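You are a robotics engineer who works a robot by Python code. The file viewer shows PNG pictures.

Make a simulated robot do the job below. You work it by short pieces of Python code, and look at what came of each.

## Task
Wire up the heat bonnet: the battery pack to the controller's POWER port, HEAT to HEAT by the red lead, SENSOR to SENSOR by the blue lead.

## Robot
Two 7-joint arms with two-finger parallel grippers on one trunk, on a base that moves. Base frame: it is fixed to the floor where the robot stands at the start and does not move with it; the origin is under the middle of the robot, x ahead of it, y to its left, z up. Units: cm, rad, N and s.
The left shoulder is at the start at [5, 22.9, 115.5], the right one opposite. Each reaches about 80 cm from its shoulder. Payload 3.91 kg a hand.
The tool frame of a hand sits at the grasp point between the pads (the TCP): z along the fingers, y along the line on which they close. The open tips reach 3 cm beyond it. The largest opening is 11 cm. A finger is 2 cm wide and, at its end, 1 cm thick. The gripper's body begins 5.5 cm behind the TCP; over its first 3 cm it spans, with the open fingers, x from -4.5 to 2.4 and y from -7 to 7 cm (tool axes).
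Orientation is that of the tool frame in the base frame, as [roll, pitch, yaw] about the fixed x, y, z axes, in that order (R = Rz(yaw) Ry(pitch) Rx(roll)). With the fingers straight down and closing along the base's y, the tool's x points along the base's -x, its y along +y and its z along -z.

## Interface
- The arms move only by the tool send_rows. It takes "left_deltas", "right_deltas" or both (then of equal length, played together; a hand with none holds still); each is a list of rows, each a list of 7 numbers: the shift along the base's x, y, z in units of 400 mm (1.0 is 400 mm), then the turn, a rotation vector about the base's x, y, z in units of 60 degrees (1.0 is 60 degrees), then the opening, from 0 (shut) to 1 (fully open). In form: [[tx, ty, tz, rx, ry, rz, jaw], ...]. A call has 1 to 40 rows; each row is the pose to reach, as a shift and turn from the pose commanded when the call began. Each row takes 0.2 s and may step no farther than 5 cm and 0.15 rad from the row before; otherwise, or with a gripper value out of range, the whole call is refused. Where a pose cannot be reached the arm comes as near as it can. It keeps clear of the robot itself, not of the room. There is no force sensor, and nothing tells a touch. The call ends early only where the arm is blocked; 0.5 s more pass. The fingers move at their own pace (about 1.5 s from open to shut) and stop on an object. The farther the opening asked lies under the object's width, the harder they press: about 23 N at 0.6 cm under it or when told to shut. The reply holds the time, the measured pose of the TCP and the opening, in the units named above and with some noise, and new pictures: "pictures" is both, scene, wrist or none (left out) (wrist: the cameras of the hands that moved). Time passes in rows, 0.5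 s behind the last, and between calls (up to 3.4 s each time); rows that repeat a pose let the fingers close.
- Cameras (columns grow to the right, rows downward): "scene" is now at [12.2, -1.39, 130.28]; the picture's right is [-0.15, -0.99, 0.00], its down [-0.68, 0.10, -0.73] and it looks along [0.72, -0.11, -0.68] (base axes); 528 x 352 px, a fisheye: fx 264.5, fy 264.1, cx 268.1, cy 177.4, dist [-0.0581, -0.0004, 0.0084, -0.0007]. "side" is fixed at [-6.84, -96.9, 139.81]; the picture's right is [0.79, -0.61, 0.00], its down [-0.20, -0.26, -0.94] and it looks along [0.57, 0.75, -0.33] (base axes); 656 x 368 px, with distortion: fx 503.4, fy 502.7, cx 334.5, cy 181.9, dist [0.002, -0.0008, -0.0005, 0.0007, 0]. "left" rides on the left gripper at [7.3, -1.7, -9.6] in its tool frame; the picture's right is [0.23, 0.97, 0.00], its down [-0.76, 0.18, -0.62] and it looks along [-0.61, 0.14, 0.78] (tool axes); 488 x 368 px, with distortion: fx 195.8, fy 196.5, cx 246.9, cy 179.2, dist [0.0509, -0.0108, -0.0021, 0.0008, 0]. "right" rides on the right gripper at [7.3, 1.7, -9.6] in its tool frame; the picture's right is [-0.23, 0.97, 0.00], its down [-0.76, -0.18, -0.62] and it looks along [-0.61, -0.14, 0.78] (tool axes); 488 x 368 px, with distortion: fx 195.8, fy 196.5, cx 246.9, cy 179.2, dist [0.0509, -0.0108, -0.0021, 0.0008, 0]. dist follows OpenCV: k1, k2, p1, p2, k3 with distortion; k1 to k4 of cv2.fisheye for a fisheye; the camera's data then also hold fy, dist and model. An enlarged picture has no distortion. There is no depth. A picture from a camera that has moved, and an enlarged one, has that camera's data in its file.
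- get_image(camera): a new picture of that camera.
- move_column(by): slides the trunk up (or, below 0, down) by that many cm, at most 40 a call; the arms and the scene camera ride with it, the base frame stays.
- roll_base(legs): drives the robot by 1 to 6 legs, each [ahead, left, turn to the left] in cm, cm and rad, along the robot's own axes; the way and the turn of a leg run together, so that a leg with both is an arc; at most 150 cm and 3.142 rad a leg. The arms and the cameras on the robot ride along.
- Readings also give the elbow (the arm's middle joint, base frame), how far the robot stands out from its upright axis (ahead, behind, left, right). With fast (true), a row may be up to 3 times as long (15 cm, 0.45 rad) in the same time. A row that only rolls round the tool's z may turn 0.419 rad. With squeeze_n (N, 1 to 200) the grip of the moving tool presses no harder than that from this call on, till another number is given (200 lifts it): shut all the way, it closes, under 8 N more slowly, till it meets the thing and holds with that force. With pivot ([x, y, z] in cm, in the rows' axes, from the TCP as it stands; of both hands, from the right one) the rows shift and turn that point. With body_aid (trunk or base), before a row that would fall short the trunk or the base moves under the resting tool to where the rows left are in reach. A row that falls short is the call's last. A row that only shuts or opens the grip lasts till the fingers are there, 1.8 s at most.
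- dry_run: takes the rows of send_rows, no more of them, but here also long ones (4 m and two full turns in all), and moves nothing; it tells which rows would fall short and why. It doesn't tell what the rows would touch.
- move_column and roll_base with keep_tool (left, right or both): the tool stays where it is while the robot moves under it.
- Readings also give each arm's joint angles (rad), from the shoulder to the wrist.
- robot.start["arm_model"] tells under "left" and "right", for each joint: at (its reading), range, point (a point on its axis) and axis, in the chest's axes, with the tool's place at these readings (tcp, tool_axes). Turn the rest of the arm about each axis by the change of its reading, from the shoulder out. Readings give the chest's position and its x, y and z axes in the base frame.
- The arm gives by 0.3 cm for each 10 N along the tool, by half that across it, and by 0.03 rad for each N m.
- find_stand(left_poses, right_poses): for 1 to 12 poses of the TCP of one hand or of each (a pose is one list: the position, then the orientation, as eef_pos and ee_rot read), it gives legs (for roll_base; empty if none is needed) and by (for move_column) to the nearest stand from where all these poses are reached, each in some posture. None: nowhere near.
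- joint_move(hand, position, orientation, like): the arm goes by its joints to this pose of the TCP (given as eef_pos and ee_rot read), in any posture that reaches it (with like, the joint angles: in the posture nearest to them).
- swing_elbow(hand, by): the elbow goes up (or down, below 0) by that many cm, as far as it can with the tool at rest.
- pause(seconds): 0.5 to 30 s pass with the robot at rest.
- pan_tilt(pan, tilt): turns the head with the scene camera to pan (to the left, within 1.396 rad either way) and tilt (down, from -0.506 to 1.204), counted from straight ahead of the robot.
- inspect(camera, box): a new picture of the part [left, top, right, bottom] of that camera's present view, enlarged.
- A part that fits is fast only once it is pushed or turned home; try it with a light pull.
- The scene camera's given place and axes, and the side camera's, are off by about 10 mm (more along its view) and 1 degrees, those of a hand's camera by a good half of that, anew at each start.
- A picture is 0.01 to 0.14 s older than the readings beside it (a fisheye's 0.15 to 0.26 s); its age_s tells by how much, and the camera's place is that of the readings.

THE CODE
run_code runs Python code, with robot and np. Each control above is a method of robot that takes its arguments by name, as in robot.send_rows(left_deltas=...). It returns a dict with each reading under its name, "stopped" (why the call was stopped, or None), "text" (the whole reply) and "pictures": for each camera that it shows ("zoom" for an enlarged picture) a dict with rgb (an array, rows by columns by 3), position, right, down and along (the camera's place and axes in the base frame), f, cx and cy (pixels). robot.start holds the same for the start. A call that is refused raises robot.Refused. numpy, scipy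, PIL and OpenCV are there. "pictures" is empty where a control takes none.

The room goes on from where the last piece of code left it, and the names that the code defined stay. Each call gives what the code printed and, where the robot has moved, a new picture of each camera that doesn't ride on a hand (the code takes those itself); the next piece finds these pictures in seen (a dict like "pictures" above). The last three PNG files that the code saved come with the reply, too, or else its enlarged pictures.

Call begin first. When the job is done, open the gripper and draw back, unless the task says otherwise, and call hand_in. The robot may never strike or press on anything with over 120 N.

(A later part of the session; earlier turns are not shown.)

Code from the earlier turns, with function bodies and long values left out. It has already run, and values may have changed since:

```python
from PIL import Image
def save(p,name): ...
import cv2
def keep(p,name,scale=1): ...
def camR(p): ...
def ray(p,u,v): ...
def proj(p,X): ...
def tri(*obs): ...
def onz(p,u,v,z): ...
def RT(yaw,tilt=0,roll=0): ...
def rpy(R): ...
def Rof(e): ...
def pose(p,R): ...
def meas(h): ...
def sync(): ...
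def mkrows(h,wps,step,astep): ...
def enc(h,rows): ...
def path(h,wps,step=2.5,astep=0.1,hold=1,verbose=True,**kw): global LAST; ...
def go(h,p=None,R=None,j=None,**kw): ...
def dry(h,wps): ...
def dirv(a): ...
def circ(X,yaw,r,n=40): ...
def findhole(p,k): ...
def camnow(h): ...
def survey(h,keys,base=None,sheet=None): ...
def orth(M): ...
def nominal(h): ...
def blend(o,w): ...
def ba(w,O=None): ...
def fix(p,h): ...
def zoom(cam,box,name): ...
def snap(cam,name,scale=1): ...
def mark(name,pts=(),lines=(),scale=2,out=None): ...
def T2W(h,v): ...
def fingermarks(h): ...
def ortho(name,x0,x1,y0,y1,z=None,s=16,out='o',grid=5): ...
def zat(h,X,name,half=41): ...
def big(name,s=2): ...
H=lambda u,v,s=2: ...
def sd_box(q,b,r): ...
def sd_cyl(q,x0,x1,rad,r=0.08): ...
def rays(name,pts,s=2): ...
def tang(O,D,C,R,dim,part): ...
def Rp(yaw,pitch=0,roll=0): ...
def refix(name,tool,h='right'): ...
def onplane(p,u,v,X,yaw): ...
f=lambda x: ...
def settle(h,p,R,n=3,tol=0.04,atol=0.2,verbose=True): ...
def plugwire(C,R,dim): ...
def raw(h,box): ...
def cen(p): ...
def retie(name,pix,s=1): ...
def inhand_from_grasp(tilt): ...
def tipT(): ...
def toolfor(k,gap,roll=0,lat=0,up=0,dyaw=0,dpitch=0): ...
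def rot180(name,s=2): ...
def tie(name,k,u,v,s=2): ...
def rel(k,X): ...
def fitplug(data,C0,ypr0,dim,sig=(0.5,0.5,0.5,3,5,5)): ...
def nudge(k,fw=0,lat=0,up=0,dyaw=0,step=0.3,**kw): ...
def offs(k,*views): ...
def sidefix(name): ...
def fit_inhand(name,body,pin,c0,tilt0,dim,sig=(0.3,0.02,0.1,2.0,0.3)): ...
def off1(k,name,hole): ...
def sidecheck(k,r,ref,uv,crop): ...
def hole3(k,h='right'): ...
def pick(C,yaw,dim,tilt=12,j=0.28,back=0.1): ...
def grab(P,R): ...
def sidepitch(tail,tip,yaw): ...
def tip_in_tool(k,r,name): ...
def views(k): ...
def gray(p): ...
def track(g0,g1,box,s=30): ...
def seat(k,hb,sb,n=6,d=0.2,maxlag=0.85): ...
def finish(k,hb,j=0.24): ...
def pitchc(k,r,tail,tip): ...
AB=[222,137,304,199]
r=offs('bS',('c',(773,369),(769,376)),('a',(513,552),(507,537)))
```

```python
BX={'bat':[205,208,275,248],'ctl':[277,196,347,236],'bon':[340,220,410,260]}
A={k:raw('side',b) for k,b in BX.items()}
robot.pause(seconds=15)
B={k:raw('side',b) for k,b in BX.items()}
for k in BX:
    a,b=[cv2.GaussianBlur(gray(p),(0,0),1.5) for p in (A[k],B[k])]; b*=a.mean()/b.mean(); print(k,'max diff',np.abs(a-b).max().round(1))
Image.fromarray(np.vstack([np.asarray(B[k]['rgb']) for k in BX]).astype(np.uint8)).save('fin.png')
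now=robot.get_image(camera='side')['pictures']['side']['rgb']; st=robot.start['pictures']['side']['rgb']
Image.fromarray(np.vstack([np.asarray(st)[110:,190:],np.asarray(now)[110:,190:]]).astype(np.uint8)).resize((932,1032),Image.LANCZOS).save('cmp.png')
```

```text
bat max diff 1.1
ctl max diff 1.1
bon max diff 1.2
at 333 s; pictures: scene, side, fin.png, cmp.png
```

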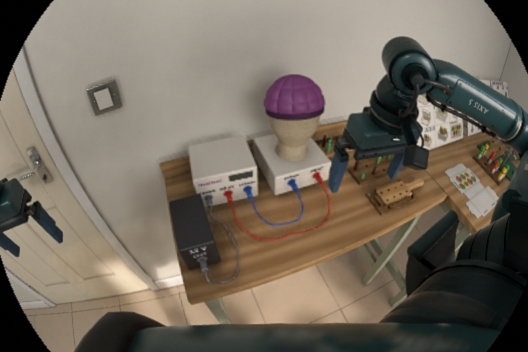

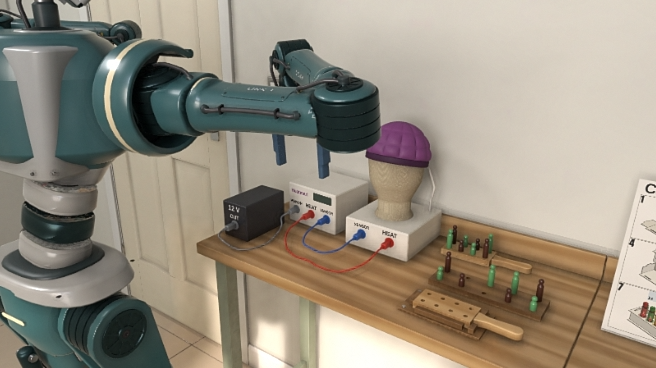

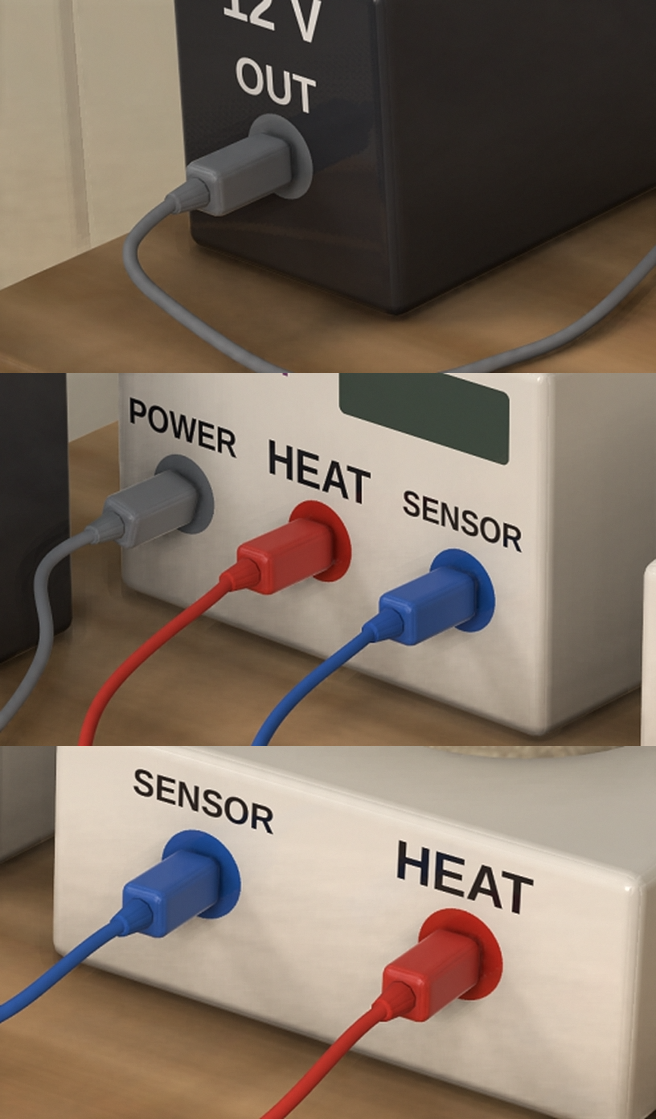

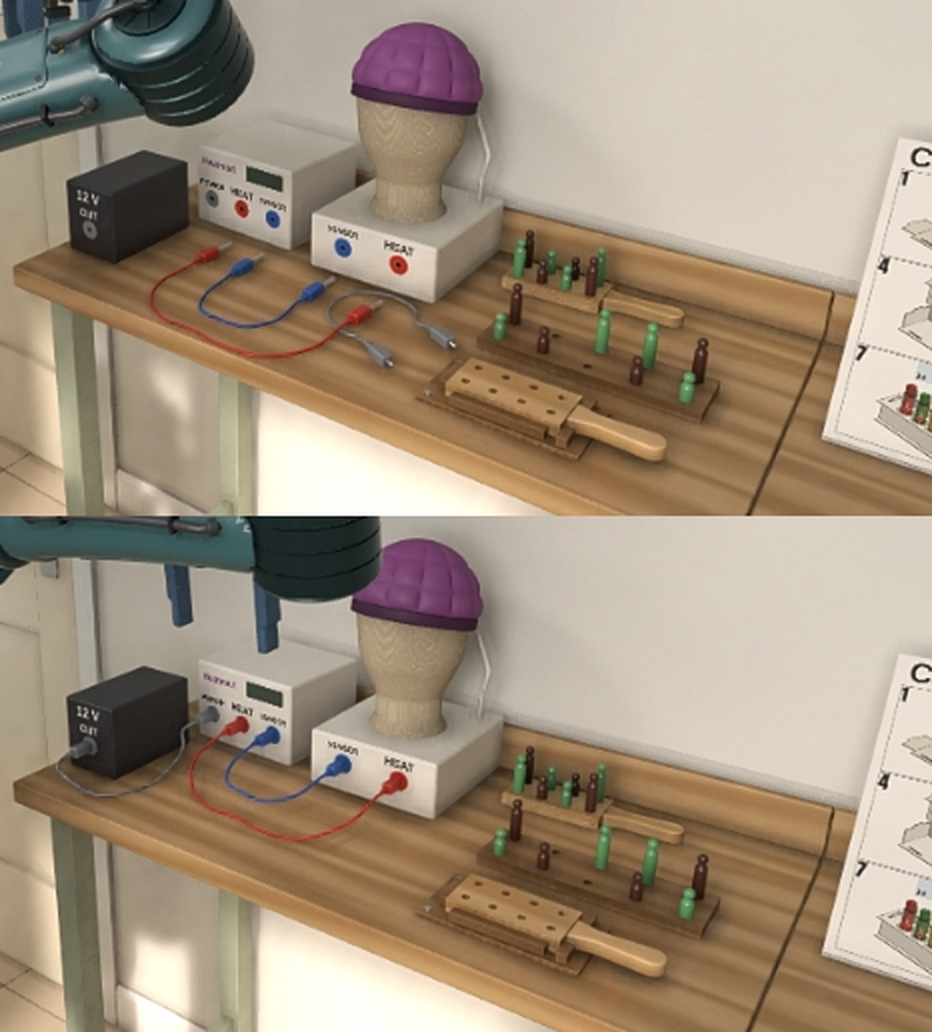

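Request:
hand_in()

```text
Handed in.
```

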